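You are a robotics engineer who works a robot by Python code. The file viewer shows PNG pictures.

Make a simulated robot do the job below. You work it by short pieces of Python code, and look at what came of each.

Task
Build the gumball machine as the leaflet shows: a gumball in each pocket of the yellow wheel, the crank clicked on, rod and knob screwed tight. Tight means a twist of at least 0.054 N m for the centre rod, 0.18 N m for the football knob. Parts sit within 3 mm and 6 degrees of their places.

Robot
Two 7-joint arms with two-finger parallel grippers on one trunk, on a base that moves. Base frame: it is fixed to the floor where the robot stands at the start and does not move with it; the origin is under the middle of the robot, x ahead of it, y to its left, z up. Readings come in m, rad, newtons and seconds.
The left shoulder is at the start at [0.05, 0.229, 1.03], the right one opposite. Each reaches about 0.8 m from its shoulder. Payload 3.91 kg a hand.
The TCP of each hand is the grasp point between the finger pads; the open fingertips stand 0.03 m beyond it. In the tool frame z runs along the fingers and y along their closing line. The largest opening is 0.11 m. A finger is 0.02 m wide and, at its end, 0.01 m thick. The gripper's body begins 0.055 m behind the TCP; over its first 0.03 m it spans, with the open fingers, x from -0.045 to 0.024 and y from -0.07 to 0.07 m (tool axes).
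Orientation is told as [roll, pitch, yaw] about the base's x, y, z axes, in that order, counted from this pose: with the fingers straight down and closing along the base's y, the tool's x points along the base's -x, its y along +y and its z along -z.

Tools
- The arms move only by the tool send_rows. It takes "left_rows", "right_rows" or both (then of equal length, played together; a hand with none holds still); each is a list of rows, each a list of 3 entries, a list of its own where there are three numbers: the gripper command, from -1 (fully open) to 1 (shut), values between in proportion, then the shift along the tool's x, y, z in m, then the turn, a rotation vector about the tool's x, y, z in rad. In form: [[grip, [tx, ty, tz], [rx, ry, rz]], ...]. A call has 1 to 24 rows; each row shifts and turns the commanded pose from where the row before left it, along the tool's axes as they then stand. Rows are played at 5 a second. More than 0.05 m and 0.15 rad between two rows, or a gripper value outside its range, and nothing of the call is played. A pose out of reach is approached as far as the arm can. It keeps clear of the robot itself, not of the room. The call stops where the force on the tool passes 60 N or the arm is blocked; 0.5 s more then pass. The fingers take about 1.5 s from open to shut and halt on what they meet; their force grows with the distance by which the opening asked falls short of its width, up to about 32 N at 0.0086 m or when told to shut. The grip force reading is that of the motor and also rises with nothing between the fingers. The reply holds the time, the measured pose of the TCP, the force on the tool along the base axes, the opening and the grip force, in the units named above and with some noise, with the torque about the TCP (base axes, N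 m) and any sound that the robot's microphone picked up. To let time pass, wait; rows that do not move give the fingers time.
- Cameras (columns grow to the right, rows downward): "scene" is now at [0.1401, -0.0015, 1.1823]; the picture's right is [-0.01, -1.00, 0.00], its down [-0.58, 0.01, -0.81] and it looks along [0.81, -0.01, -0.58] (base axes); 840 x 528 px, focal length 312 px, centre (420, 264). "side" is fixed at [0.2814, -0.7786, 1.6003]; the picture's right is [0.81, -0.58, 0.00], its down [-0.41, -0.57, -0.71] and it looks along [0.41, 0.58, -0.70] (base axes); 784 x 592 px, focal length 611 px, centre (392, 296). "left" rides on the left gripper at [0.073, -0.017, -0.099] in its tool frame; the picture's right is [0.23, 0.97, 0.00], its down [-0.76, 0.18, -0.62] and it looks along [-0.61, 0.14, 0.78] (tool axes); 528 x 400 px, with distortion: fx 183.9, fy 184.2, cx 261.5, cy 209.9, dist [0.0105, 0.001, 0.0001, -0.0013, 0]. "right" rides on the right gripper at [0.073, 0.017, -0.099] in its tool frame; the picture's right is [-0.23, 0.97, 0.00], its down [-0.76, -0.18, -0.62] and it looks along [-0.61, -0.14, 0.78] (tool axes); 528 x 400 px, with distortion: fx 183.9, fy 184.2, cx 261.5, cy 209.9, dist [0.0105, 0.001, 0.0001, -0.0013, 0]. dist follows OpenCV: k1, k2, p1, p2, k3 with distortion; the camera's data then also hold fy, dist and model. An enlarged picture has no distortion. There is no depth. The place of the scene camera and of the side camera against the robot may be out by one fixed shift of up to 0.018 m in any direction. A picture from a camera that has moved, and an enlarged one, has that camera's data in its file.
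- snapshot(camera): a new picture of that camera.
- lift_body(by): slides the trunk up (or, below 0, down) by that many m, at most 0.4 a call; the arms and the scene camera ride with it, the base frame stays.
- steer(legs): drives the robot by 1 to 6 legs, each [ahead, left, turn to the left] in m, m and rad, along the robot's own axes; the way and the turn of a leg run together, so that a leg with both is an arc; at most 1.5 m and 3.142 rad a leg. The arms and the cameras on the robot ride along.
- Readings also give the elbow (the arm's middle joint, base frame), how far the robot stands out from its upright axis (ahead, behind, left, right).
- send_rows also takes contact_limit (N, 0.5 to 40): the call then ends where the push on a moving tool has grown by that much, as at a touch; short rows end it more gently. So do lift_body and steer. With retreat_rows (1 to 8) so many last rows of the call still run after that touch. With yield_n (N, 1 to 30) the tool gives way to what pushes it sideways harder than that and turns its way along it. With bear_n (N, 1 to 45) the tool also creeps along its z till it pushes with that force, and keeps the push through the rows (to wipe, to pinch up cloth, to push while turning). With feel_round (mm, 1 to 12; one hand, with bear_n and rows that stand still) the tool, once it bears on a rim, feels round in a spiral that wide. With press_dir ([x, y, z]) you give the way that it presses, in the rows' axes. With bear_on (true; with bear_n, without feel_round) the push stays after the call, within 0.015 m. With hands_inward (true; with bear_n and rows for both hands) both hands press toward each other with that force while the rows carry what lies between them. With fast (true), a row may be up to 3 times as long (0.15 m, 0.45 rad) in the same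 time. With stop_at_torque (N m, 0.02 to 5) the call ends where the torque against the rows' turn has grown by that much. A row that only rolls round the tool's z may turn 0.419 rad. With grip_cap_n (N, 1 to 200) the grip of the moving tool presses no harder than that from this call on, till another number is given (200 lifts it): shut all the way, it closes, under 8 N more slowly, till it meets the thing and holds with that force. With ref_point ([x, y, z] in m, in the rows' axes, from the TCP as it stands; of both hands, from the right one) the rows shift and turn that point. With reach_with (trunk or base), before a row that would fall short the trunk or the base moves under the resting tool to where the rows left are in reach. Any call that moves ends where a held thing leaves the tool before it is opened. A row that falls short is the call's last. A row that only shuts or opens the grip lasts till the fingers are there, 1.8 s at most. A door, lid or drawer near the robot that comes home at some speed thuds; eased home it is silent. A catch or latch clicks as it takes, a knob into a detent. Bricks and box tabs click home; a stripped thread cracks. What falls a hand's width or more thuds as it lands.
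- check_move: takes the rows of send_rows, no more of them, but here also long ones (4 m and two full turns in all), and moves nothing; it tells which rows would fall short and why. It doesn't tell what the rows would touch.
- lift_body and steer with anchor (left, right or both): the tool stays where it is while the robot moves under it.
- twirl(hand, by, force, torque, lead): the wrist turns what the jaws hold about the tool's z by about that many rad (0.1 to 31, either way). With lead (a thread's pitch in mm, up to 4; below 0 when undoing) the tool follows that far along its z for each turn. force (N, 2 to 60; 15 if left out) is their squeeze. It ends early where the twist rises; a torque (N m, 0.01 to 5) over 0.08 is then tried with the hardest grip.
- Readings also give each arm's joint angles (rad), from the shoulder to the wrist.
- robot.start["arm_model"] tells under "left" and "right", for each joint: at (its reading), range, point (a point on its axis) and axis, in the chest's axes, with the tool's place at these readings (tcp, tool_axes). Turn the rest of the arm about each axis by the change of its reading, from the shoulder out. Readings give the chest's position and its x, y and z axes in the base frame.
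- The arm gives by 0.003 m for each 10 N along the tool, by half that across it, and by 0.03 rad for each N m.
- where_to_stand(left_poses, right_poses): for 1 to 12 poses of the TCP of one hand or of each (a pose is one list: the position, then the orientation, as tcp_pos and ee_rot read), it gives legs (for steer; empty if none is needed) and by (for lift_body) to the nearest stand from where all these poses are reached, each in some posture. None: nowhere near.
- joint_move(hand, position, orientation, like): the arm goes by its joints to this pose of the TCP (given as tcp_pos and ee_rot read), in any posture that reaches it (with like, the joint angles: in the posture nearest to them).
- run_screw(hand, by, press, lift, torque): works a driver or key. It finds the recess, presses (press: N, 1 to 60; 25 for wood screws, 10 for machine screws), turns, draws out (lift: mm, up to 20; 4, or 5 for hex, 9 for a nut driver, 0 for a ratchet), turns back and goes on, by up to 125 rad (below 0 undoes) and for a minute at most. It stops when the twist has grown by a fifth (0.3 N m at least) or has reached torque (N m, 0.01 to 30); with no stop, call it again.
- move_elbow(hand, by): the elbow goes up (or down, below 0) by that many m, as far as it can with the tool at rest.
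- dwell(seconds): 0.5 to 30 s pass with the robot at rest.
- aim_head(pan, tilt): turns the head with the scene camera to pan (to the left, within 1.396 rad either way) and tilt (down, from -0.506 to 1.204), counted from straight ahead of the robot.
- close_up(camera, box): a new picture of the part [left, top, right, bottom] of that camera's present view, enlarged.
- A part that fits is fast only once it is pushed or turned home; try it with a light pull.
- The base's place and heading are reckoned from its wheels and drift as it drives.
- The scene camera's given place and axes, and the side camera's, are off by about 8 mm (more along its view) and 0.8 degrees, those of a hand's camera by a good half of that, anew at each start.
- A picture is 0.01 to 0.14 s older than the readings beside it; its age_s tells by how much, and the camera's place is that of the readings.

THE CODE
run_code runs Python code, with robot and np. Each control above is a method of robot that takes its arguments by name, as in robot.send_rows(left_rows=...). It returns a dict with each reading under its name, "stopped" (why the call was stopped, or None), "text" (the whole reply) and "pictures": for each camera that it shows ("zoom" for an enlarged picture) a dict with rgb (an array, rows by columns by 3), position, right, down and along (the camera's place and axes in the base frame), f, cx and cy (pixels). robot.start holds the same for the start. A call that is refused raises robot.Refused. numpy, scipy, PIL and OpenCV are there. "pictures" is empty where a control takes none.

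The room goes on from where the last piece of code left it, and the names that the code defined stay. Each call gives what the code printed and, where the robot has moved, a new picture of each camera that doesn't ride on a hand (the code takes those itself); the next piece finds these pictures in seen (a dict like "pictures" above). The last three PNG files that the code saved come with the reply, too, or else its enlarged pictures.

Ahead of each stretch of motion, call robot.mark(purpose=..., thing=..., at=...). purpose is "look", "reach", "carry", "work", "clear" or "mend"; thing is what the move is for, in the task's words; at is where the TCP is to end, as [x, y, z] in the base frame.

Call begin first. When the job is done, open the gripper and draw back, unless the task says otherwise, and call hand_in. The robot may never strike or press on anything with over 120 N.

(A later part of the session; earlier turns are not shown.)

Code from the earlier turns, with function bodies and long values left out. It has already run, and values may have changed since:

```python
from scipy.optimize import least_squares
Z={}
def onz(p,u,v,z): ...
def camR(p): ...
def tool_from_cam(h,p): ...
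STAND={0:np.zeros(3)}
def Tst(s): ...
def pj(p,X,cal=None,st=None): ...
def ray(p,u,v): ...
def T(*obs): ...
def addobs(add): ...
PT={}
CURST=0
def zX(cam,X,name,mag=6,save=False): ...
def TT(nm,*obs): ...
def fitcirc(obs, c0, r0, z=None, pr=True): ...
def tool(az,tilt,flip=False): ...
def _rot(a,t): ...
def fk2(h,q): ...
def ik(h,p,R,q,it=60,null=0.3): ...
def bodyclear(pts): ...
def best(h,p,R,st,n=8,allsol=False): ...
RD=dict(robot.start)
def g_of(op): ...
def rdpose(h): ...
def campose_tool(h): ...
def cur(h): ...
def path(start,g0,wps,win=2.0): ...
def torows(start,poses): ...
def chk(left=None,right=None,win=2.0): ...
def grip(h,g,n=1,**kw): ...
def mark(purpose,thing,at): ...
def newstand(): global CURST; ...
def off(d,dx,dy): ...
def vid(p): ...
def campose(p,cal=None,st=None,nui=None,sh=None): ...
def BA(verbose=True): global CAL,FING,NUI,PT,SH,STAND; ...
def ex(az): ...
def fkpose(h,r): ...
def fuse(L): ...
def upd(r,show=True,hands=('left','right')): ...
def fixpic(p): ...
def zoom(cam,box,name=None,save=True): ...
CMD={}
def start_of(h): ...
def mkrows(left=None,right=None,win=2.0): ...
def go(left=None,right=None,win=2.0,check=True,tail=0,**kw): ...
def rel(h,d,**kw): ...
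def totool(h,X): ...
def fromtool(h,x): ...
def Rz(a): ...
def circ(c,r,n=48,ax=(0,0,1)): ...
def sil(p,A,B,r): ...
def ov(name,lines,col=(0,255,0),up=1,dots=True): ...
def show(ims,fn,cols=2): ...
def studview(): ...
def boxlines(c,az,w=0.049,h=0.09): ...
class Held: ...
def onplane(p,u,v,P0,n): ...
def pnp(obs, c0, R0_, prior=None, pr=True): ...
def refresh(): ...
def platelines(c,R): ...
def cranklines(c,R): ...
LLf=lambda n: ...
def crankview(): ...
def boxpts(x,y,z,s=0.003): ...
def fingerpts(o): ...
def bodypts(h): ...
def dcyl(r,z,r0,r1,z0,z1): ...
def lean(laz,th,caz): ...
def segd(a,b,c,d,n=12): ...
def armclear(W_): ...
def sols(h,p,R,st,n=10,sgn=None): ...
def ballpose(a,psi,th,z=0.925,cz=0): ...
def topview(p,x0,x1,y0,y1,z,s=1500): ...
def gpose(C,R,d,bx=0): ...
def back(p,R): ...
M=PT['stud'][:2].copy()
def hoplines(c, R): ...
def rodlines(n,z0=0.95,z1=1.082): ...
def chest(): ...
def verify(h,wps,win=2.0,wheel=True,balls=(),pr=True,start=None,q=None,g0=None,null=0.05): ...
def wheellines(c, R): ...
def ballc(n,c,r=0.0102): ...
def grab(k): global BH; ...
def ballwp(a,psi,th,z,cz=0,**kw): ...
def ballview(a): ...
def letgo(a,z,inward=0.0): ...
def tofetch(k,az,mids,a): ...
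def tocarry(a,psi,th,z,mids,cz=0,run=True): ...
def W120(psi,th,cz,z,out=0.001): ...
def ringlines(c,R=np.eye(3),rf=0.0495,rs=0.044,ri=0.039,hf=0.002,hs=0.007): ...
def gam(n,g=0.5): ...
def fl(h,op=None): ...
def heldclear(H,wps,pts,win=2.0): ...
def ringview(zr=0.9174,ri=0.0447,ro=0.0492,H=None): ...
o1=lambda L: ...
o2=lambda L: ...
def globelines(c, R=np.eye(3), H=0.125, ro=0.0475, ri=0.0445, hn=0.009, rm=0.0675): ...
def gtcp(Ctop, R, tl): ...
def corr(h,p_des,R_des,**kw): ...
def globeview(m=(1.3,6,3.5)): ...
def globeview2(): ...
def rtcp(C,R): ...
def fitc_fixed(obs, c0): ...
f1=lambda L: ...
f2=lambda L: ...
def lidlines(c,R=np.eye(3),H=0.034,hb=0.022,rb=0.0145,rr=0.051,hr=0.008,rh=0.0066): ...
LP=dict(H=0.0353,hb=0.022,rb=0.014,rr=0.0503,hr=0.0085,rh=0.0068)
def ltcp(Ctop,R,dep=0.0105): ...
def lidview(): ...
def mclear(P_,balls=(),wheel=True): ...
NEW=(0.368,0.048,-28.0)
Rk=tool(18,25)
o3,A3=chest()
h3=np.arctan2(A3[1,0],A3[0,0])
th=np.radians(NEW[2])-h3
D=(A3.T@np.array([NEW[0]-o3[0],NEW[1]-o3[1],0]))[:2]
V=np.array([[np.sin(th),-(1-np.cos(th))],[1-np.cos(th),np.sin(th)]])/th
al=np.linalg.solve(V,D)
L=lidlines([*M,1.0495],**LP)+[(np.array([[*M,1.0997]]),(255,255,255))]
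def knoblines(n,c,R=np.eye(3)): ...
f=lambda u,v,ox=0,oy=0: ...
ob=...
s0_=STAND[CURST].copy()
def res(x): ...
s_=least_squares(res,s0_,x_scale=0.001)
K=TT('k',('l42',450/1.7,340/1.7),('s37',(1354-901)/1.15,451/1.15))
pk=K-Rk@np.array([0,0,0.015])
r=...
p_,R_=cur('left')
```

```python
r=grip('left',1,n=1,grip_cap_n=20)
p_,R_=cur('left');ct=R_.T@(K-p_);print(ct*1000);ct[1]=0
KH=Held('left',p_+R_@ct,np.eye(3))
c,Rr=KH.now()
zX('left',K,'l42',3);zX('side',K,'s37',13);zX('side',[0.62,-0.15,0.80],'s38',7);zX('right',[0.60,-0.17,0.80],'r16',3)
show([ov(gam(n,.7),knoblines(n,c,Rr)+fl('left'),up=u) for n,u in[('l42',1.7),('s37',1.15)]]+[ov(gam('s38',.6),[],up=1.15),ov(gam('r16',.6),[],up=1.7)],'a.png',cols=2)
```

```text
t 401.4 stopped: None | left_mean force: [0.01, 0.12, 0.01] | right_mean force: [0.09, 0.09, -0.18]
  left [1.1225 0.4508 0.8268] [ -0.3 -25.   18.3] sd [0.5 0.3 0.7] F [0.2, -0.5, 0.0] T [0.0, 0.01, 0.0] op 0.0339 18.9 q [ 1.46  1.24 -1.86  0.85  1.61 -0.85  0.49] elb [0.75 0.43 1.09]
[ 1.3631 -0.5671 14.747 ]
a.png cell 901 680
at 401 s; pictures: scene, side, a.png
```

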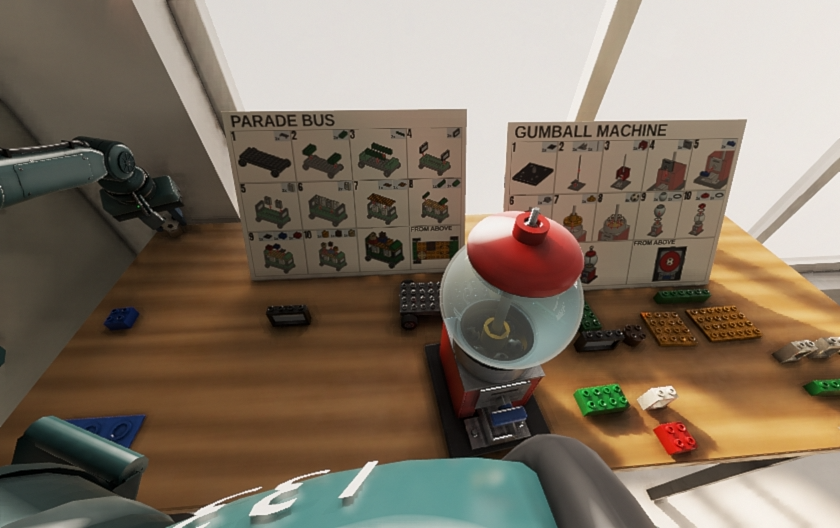

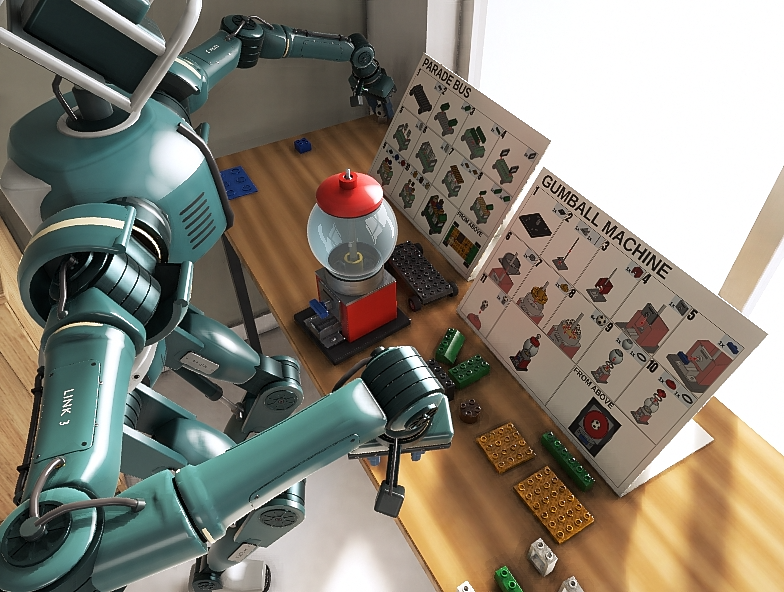

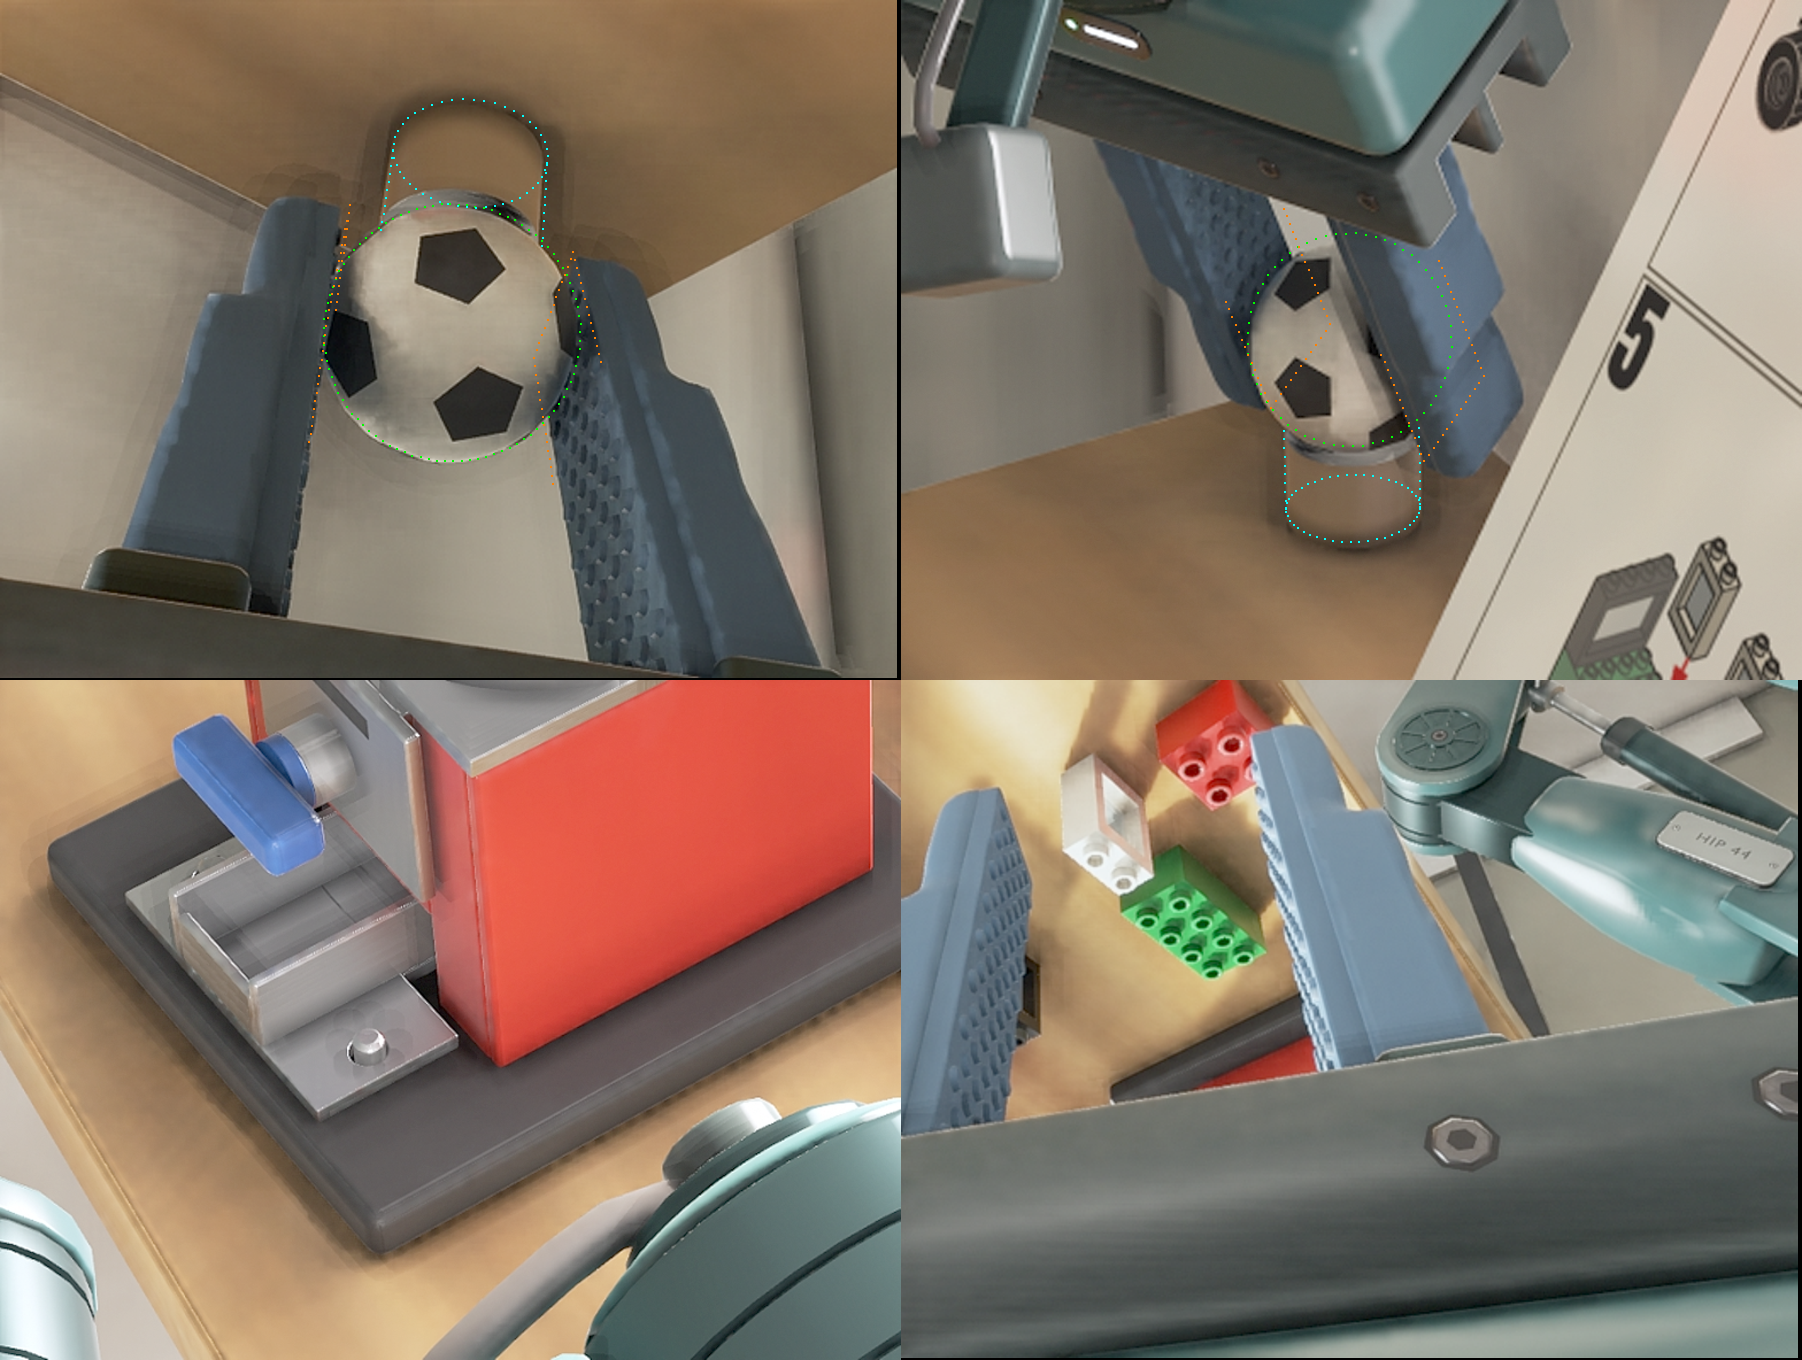

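```python
g=lambda u,v,z:onz(Z['s38'],u/1.15,(v-680)/1.15,z)
print('corner',g(378,1222,0.7925),'edge',g(880,945,0.7925),'flange',g(318,1110,0.7955),g(457,1040,0.7955),'body',g(500,1065,0.7925))
c0=KH.now()[0];RF=Rz(-98)
wl=[KH.wp(c0+[0,0,0.03],np.eye(3),v=0.015),KH.wp([1.02,0.40,0.95],Rz(-15)),KH.wp([0.86,0.17,1.125],Rz(-55)),KH.wp([0.71,-0.06,1.16],Rz(-90)),KH.wp([*M,1.153],RF,v=0.025),KH.wp([*M,1.139],RF,v=0.01)]
o,q,_=verify('left',wl);print(o[:,1].round(2))
KPTS=np.vstack([circ([0,0,-0.0324],0.012),circ([0,0,-0.0324],0.006),[[0,0,-0.0324]]]);print(heldclear(KH,wl,KPTS).round(0))
RHo=tool(80,28);HP=np.array([0.602,-0.171,0.7925]);ph=HP-RHo@np.array([0.01,0,0.03])
wr=[dict(p=cur('right')[0],R=cur('right')[1],n=12),dict(p=[0.565,-0.29,0.92],R=tool(72,22),g=0.9,v=0.025),dict(p=ph+[0,-0.008,0.05],R=RHo,g=1,v=0.025),dict(p=ph+[0,0,0.015],R=RHo,v=0.012)]
o,q,_=verify('right',wr+[dict(p=ph,R=RHo)]);print(o[:,1].round(2),o[:,3].round(0),o[:,2].round(0))
```

```text
corner [ 0.5805 -0.1825  0.7925] edge [ 0.7115 -0.1814  0.7925] flange [ 0.5853 -0.1511  0.7955] [ 0.6199 -0.152   0.7955] body [ 0.6248 -0.1611  0.7925]
left 27 rows: ikerr 0.0 margin 0.25(row 14) arm 187(row 26) body 104(row 26) fing 22.9(row 26) bodyz 0.871 elbow ymax 0.51 zmin 1.09 q [ 2.05  0.49 -1.3   2.01  1.89 -1.48  0.73]
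[0.71 0.73 0.75 0.76 0.8  0.82 0.73 0.65 0.58 0.51 0.44 0.38 0.33 0.28 0.25 0.25 0.28 0.31 0.34 0.37 0.41 0.44 0.47 0.49 0.51 0.51 0.51]
[638. 638. 632. 614. 587. 560. 533. 502. 468. 433. 399. 366. 334. 304. 274. 240. 204. 166. 130.  97.  73.  56.  33.  21.  15.   9.   7.]
right 30 rows: ikerr 0.0 margin 0.25(row 22) arm 120(row 29) body 6(row 29) fing -9.3(row 29) bodyz 0.862 elbow ymax -0.46 zmin 1.07 q [ 1.42  0.87 -1.85  2.19 -1.58  0.9   2.49]
[0.47 0.47 0.47 0.47 0.47 0.47 0.47 0.47 0.47 0.47 0.47 0.47 0.47 0.5  0.46 0.41 0.37 0.33 0.3  0.28 0.26 0.25 0.25 0.26 0.27 0.28 0.29 0.3  0.32
 0.33] [289. 289. 289. 289. 289. 289. 289. 289. 289. 289. 289. 289. 286. 271. 249. 226. 202. 179. 155. 132. 109.  87.  66.  45.  27.  17.  18.  17.   7.
   6.] [307. 307. 307. 307. 307. 307. 307. 307. 307. 307. 307. 307. 307. 307. 307. 307. 301. 279. 258. 237. 217. 197. 178. 158. 140. 128. 124. 122. 121.
 120.]
at 401 s; pictures: none, as the robot has not moved
```

```python
def dbox(P_,lo,hi): return np.linalg.norm(np.maximum(np.maximum(np.array(lo)-P_,P_-np.array(hi)),0),axis=1).min()
def mclear(P_,balls=(),wheel=True):
    r=np.hypot(P_[:,0]-M[0],P_[:,1]-M[1]);z=P_[:,2]
    return min(dcyl(r,z,-1,0.014,0.8,1.085).min(),dcyl(r,z,-1,0.003,0.8,1.10).min(),dcyl(r,z,-1,0.0505,0.8,1.06).min(),dcyl(r,z,-1,0.03,0.8,1.068).min(),(np.hypot(r,z-0.9837)-0.072).min(),
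      dbox(P_,(0.6234,-0.163,0.78),(0.7225,-0.0635,0.8875)),dbox(P_,(0.58,-0.137,0.78),(0.6234,-0.09,0.87)),dbox(P_,(0.615,-0.146,0.82),(0.6234,-0.08,0.884)),dbox(P_,(0.598,-0.149,0.78),(0.606,-0.14,0.8025)),dbox(P_,(0.56,-0.36,0.78),(0.66,-0.22,0.825)))
HP=np.array([0.599,-0.172,0.7925]);ph=HP-RHo@np.array([0.01,0,0.03])
wr=[dict(p=cur('right')[0],R=cur('right')[1],n=10),dict(p=[0.565,-0.29,0.92],R=tool(72,22),g=0.9,v=0.025),dict(p=ph+[0,-0.008,0.05],R=RHo,g=1,v=0.025),dict(p=ph+[0,0,0.012],R=RHo,v=0.012)]
_fp=fingerpts
def fingerpts(o): return _fp(0.0 if o==0.0205 else o)
o,q,_=verify('right',wr+[dict(p=ph,R=RHo)]);print(o[:,3].round(0),o[:,4].round(0))
assert o[:,3].min()>12 and o[:,4].min()>3
mark('carry','football knob',KH.wp([*M,1.125],RF)['p'])
r=go(left=wl,right=wr)
def knobview(m=(4,14,9)):
    c,Rr=KH.now();b=c-Rr[:,2]*0.0324;print('ball',c,'bottom',b,'off',((b[:2]-M)*1000).round(1),'axis',(Rr[:,2]*57.3).round(1))
    X=np.array([*M,(b[2]+1.1)/2+0.008])
    zX('left',X,'l43',m[0]);zX('side',X,'s39',m[1]);zX('scene',X,'c58',m[2])
    LL=lambda n:knoblines(n,c,Rr)+[(l,(255,0,255)) for l in sil(Z[n],[*M,1.085],[*M,1.0997],0.003)]+[(circ([*M,1.0848],0.014),(255,255,0))]
    return [ov(gam(n,.8),LL(n),up=u) for n,u in[('l43',1.7),('s39',1.15),('c58',1.07)]]
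zX('right',HP,'r17',2.5)
show(knobview((3.5,12,7))+[ov(gam('r17',.6),fl('right')+[(HP[None],(0,255,0))],up=1.7)],'a.png',cols=2)
```

```text
right 28 rows: ikerr 0.0 margin 0.25(row 20) arm 123(row 27) body 19(row 23) fing 5.4(row 27) bodyz 0.862 elbow ymax -0.46 zmin 1.08 q [ 1.43  0.88 -1.86  2.19 -1.58  0.9   2.49]
[219. 219. 219. 219. 219. 219. 219. 219. 219. 219. 216. 206. 193. 181. 169. 156. 147. 130. 108.  86.  64.  44.  27.  19.  21.  25.  25.  25.] [144. 144. 144. 144. 144. 144. 144. 144. 144. 144. 141. 127. 110.  96.  84.  77.  72.  66.  59.  50.  41.  32.  20.  12.  12.  12.   8.   5.]
28 rows t 407.7 stopped: None | 
  left [ 0.6729 -0.1082  1.1529] [ -0.4 -24.9 -79.9] sd [0.2 0.2 0.9] F [0.1, -0.2, 0.6] T [-0.01, -0.03, -0.01] op 0.0339 18.7 q [ 1.99  0.48 -1.25  2.01  1.86 -1.52  0.74] elb [0.81 0.22 1.24]
  right [ 0.5974 -0.1781  0.8355] [  0.3 -28.2  79.9] sd [0.3 0.9 0.7] F [-0.2, 0.2, 0.9] T [0.02, -0.01, 0.0] op 0.0 24.5 q [ 1.61  0.85 -2.03  2.21 -1.5   0.8   2.48] elb [ 0.39 -0.47  1.11]
ball [ 0.6737 -0.1131  1.139 ] bottom [ 0.6737 -0.113   1.1066] off [0.8 0.1] axis [ 0.1 -0.1 57.3]
a.png cell 901 680
at 408 s; pictures: scene, side, a.png
```

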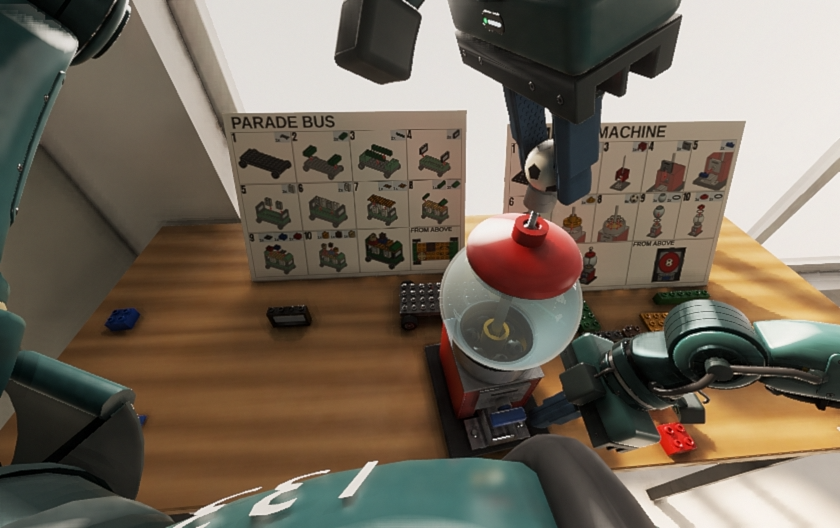

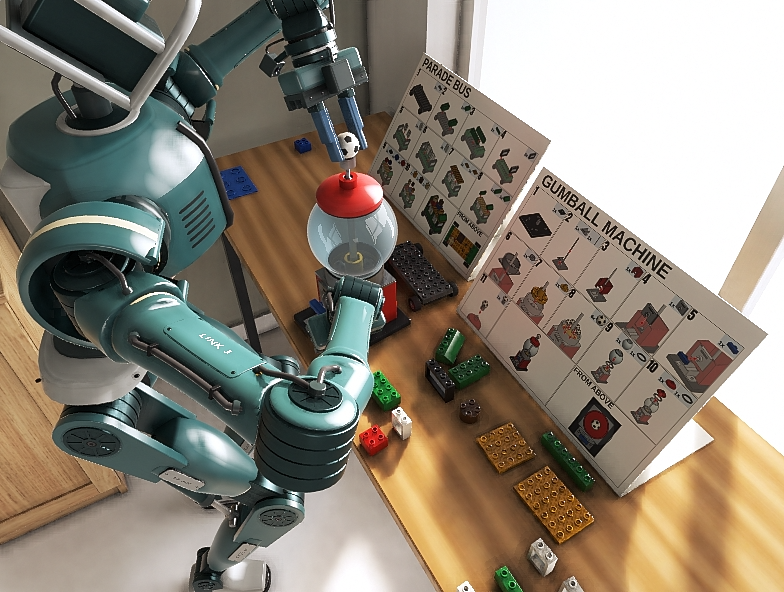

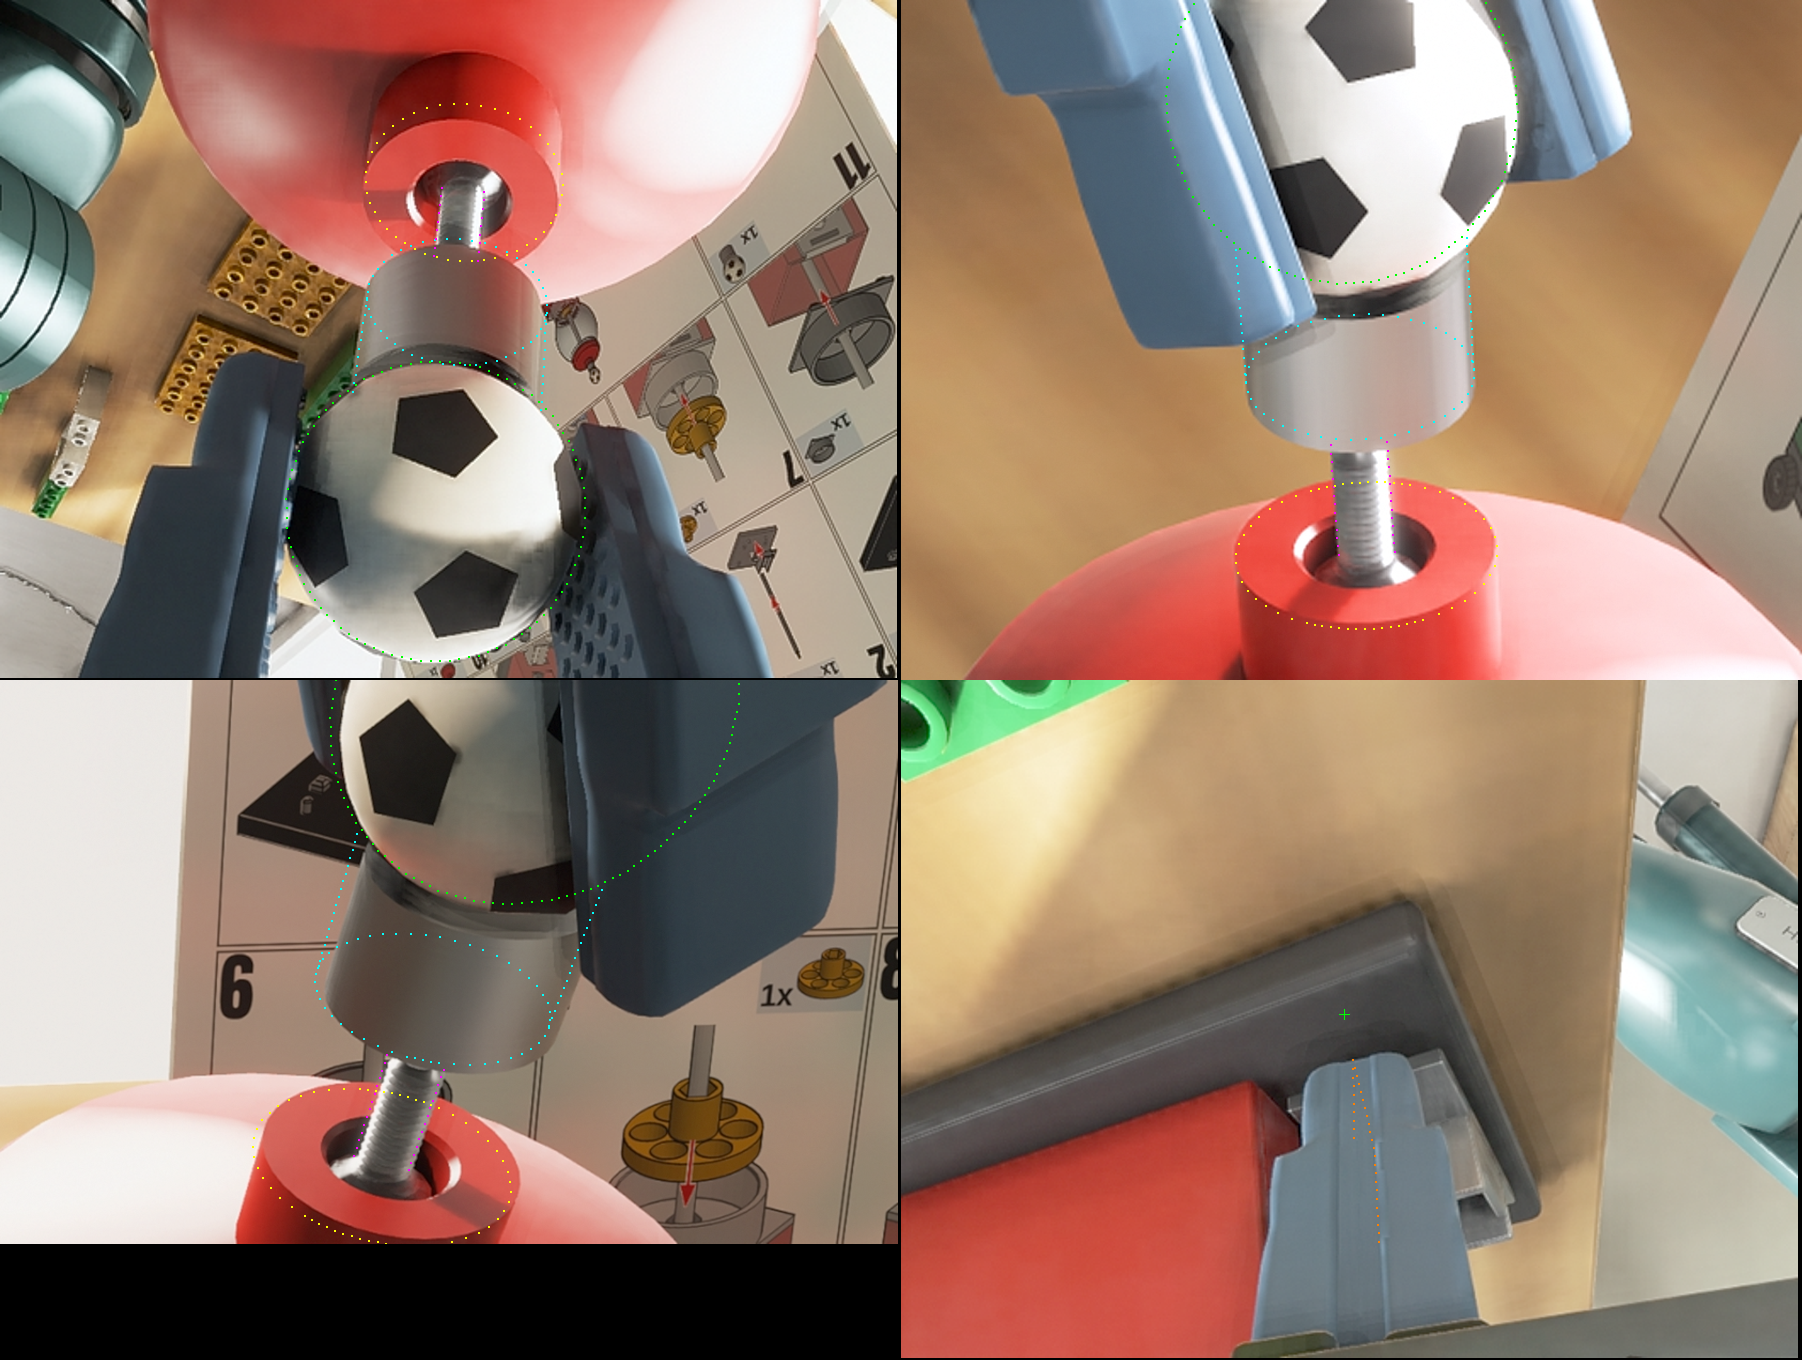

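```python
mark('work','base of the gumball machine',ph)
p_,R_=cur('right');dn=R_.T@np.array([0,0,-1.0])
r=go(right=[rel('right',[0,0,-0.009],v=0.005)],win=0.5,contact_limit=4)
r=robot.send_rows(right_rows=[[1,[0,0,0],[0,0,0]]]*7,bear_n=15,press_dir=[float(x) for x in dn],bear_on=True);CMD.pop('right',None);upd(r)
zX('right',HP,'r17',2.5)
show(knobview((3.5,12,7))+[ov(gam('r17',.6),fl('right')+[(HP[None],(0,255,0))],up=1.7)],'a.png',cols=2)
```

```text
3 rows t 408.8 stopped: None | 
  right [ 0.5971 -0.1782  0.827 ] [  0.2 -28.2  80. ] sd [0.4 0.3 0.5] F [0.7, 0.1, 0.4] T [0.01, 0.0, 0.02] op 0.0 23.8 q [ 1.59  0.84 -2.04  2.2  -1.52  0.79  2.48] elb [ 0.4  -0.47  1.1 ]
t 410.4 stopped: None | left_mean force: [-0.09, -0.06, -0.4] | right_mean force: [-2.41, -1.56, 14.3] | right_still pressing with: 15
  left [ 0.6722 -0.1076  1.1521] [ -0.3 -24.8 -79.9] sd [0.7 0.5 1.1] F [-0.3, 0.2, -1.0] T [0.0, -0.05, -0.01] op 0.0339 18.8 q [ 1.99  0.48 -1.25  2.01  1.86 -1.52  0.74] elb [0.81 0.22 1.24]
  right [ 0.5971 -0.1784  0.8246] [  0.1 -28.4  80. ] sd [0.7 0.2 0.7] F [-2.0, -1.3, 14.9] T [0.0, 0.06, 0.03] op 0.0 23.9 q [ 1.58  0.84 -2.04  2.19 -1.52  0.78  2.47] elb [ 0.4  -0.47  1.11]
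ball [ 0.673  -0.1125  1.1381] bottom [ 0.6731 -0.1124  1.1057] off [0.2 0.7] axis [-0.  -0.2 57.3]
a.png cell 901 680
at 410 s; pictures: scene, side, a.png
```

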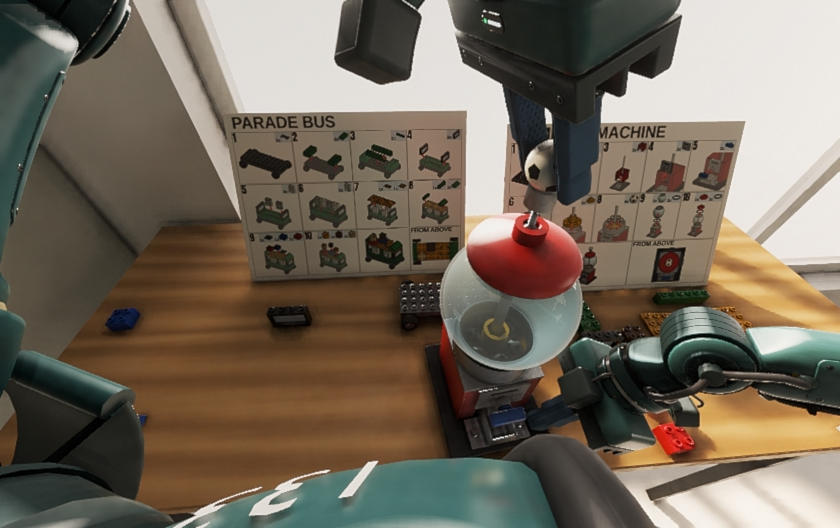

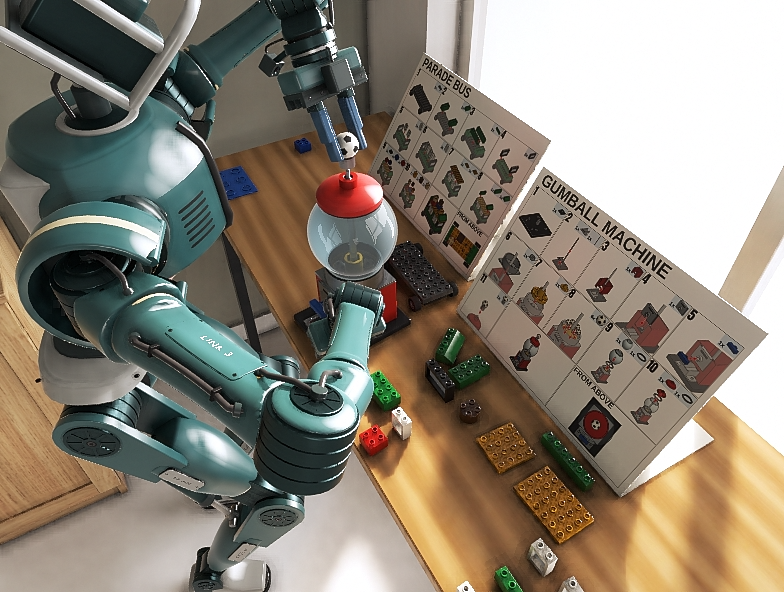

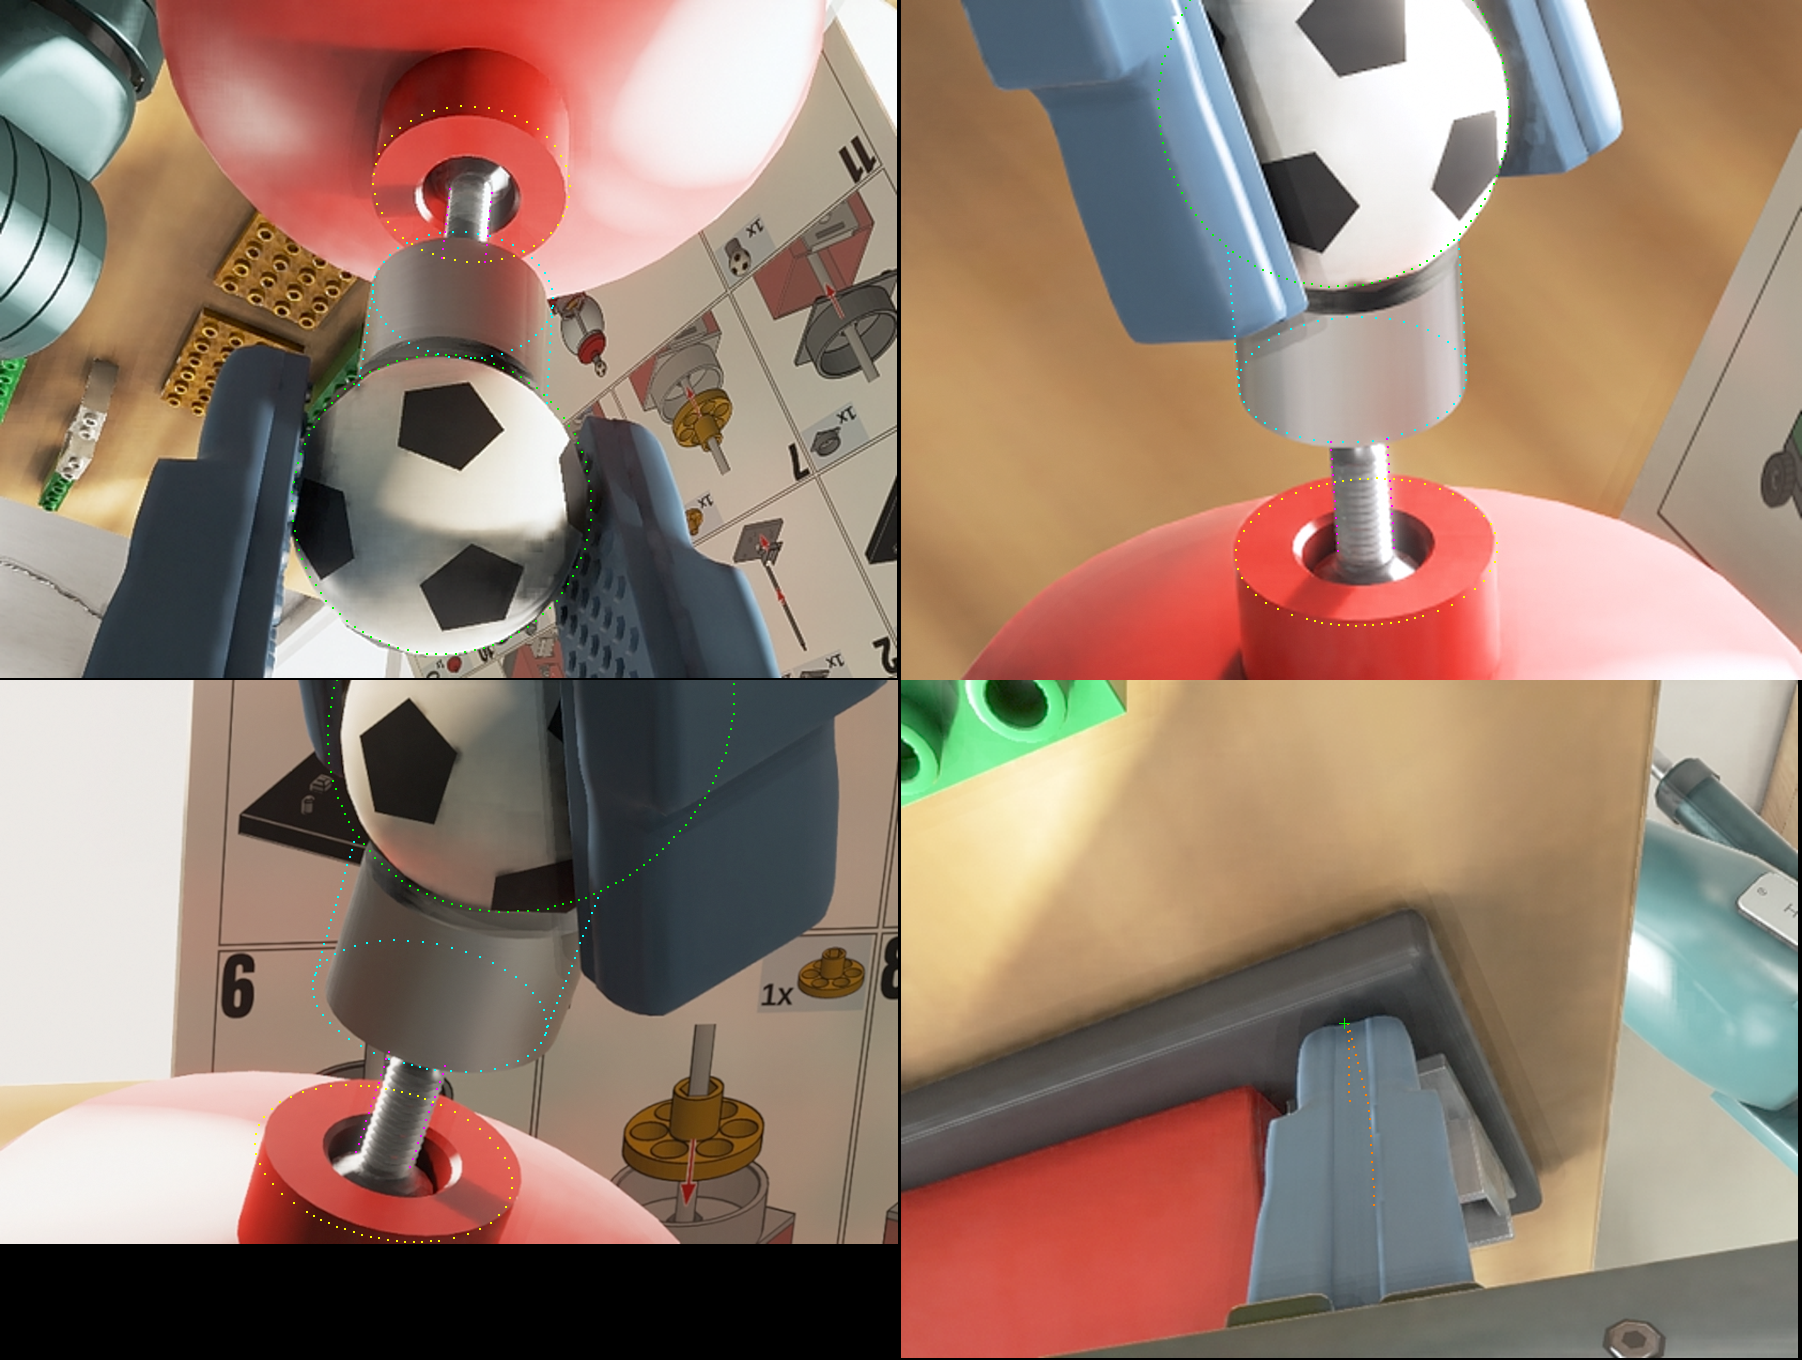

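```python
mark('carry','football knob',KH.wp([*M,1.122],RF)['p'])
r=go(left=[rel('left',[0.0008,0.0007,-0.003],v=0.002),rel('left',[0.0008,0.0007,-0.021],v=0.002)],win=0.5,contact_limit=3)
show(knobview((3.5,12,7)),'a.png',cols=2)
```

```text
12 rows t 413.1 stopped: stopped in row 11 (left hand): the force on the tool changed by as much as was asked; the commanded pose now lies on the row's line, as far along as the tool got | right_still pressing with: 15 | stopped in row 11 (left hand): the force on the tool changed by as much as was asked; the commanded pose now lies on the row's line, as far along as the tool got
  left [ 0.6728 -0.1079  1.1363] [ -0.5 -24.8 -79.9] sd [0.2 0.3 0.9] F [-1.6, -0.3, -1.3] T [-0.03, 0.07, -0.01] op 0.0339 19.1 q [ 1.96  0.49 -1.26  2.05  1.82 -1.5   0.75] elb [0.81 0.23 1.22]
ball [ 0.6736 -0.1128  1.1224] bottom [ 0.6735 -0.1127  1.09  ] off [0.6 0.5] axis [ 0.2 -0.2 57.3]
a.png cell 901 680
at 413 s; pictures: scene, side, a.png
```

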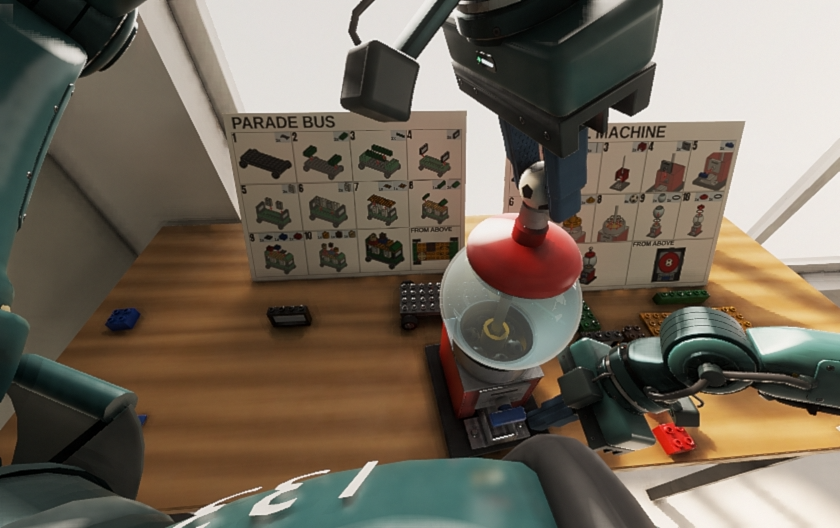

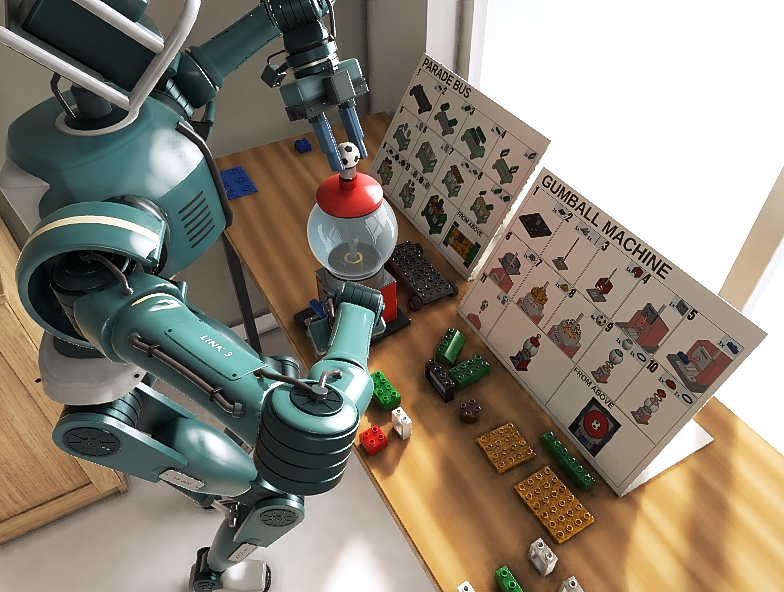

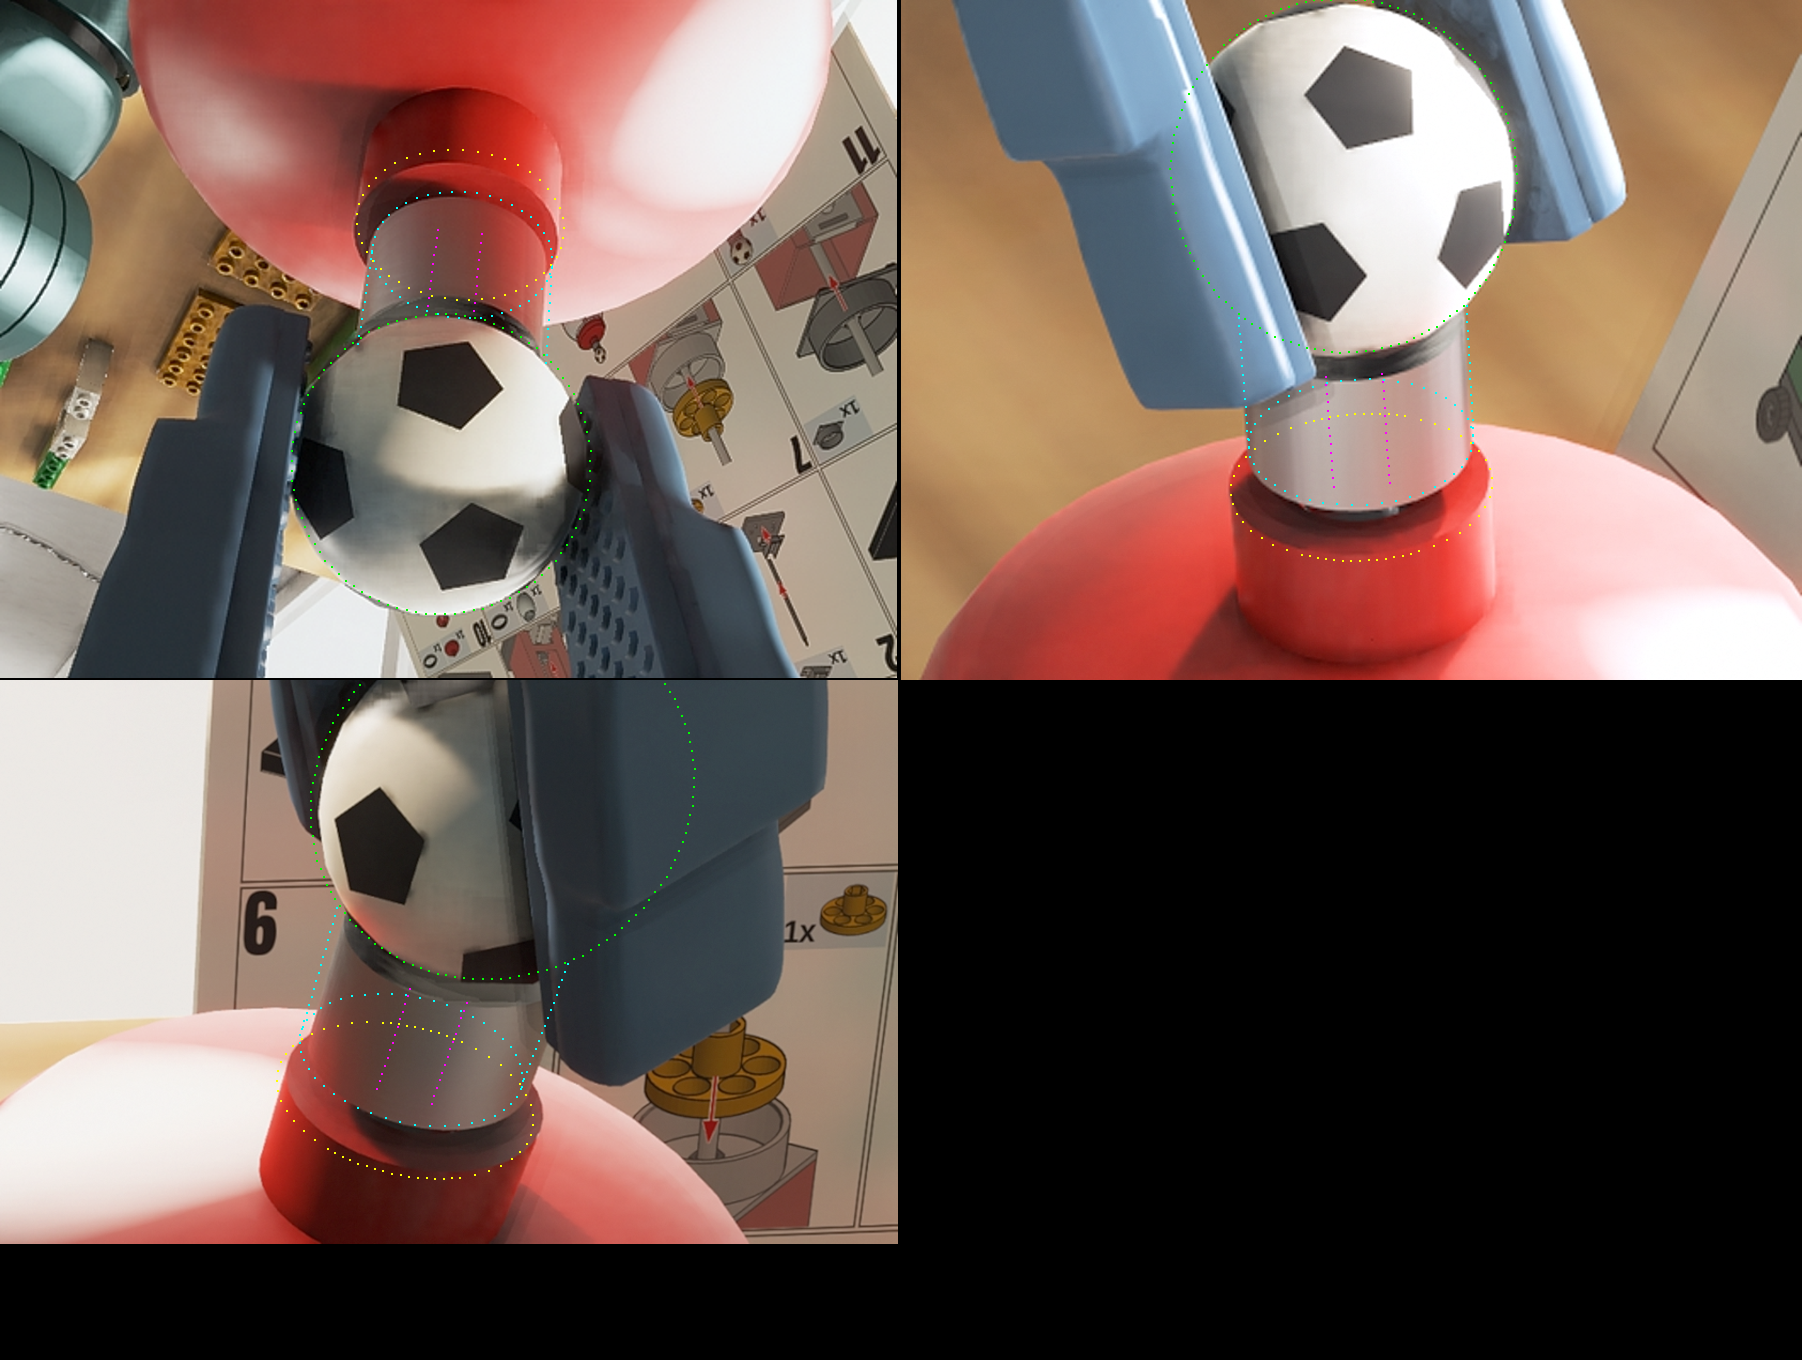

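```python
AX=np.array([0.6732,-0.1133]);KB=np.array([*AX,1.1217])
p_,R_=cur('left');s=start_of('left');ct0=R_.T@(KB-p_);print(ct0*1000)
wps=[dict(p=s[0],R=s[1],g=g_of(0.04),n=1)]
for k,t in enumerate(np.linspace(25,0,6)[1:]):
    Rt=tool(-80,t);f_=(k+1)/5;ct=ct0*(1-f_)+np.array([0,0,0.012])*f_
    wps.append(dict(p=KB-Rt@ct,R=Rt,g=g_of(0.047 if k<4 else 0.044),w=0.09))
o,q,_=verify('left',wps,win=1)
mark('work','football knob',wps[-1]['p'])
r=go(left=wps,win=1)
p_,R_=cur('left');print('ball in tool',(R_.T@(KB-p_)*1000).round(1),'z',R_[:,2]*57.3)
def kv2(m=(3.5,10,6)):
    X=np.array([*M,1.11])
    zX('left',X,'l43',m[0]);zX('side',X,'s39',m[1]);zX('scene',X,'c58',m[2])
    LL=lambda n:knoblines(n,KB)+fl('left')+[(circ([*M,1.0853],0.014),(255,255,0))]
    show([ov(gam(n,.8),LL(n),up=u) for n,u in[('l43',1.7),('s39',1.15),('c58',1.07)]],'a.png',cols=2)
kv2()
```

```text
[ 1.2351 -0.4632 15.5618]
left 7 rows: ikerr 0.0 margin 0.23(row 6) arm 163(row 6) body 89(row 6) fing 7.9(row 0) bodyz 1.177 elbow ymax 0.22 zmin 1.23 q [ 2.04  0.27 -1.39  1.72  2.07 -1.78  0.64]
7 rows t 415.2 stopped: None | right_still pressing with: 15
  left [ 0.6731 -0.1129  1.1342] [  0.4  -0.1 -79.7] sd [0.3 0.6 0.3] F [0.6, 0.0, -0.4] T [0.0, -0.03, 0.02] op 0.044 0.0 q [ 2.04  0.26 -1.39  1.72  2.06 -1.78  0.65] elb [0.78 0.16 1.25]
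ball in tool [-0.3 -0.  12.5] z [  0.3877  -0.0695 -57.2986]
a.png cell 901 680
at 415 s; pictures: scene, side, a.png
```

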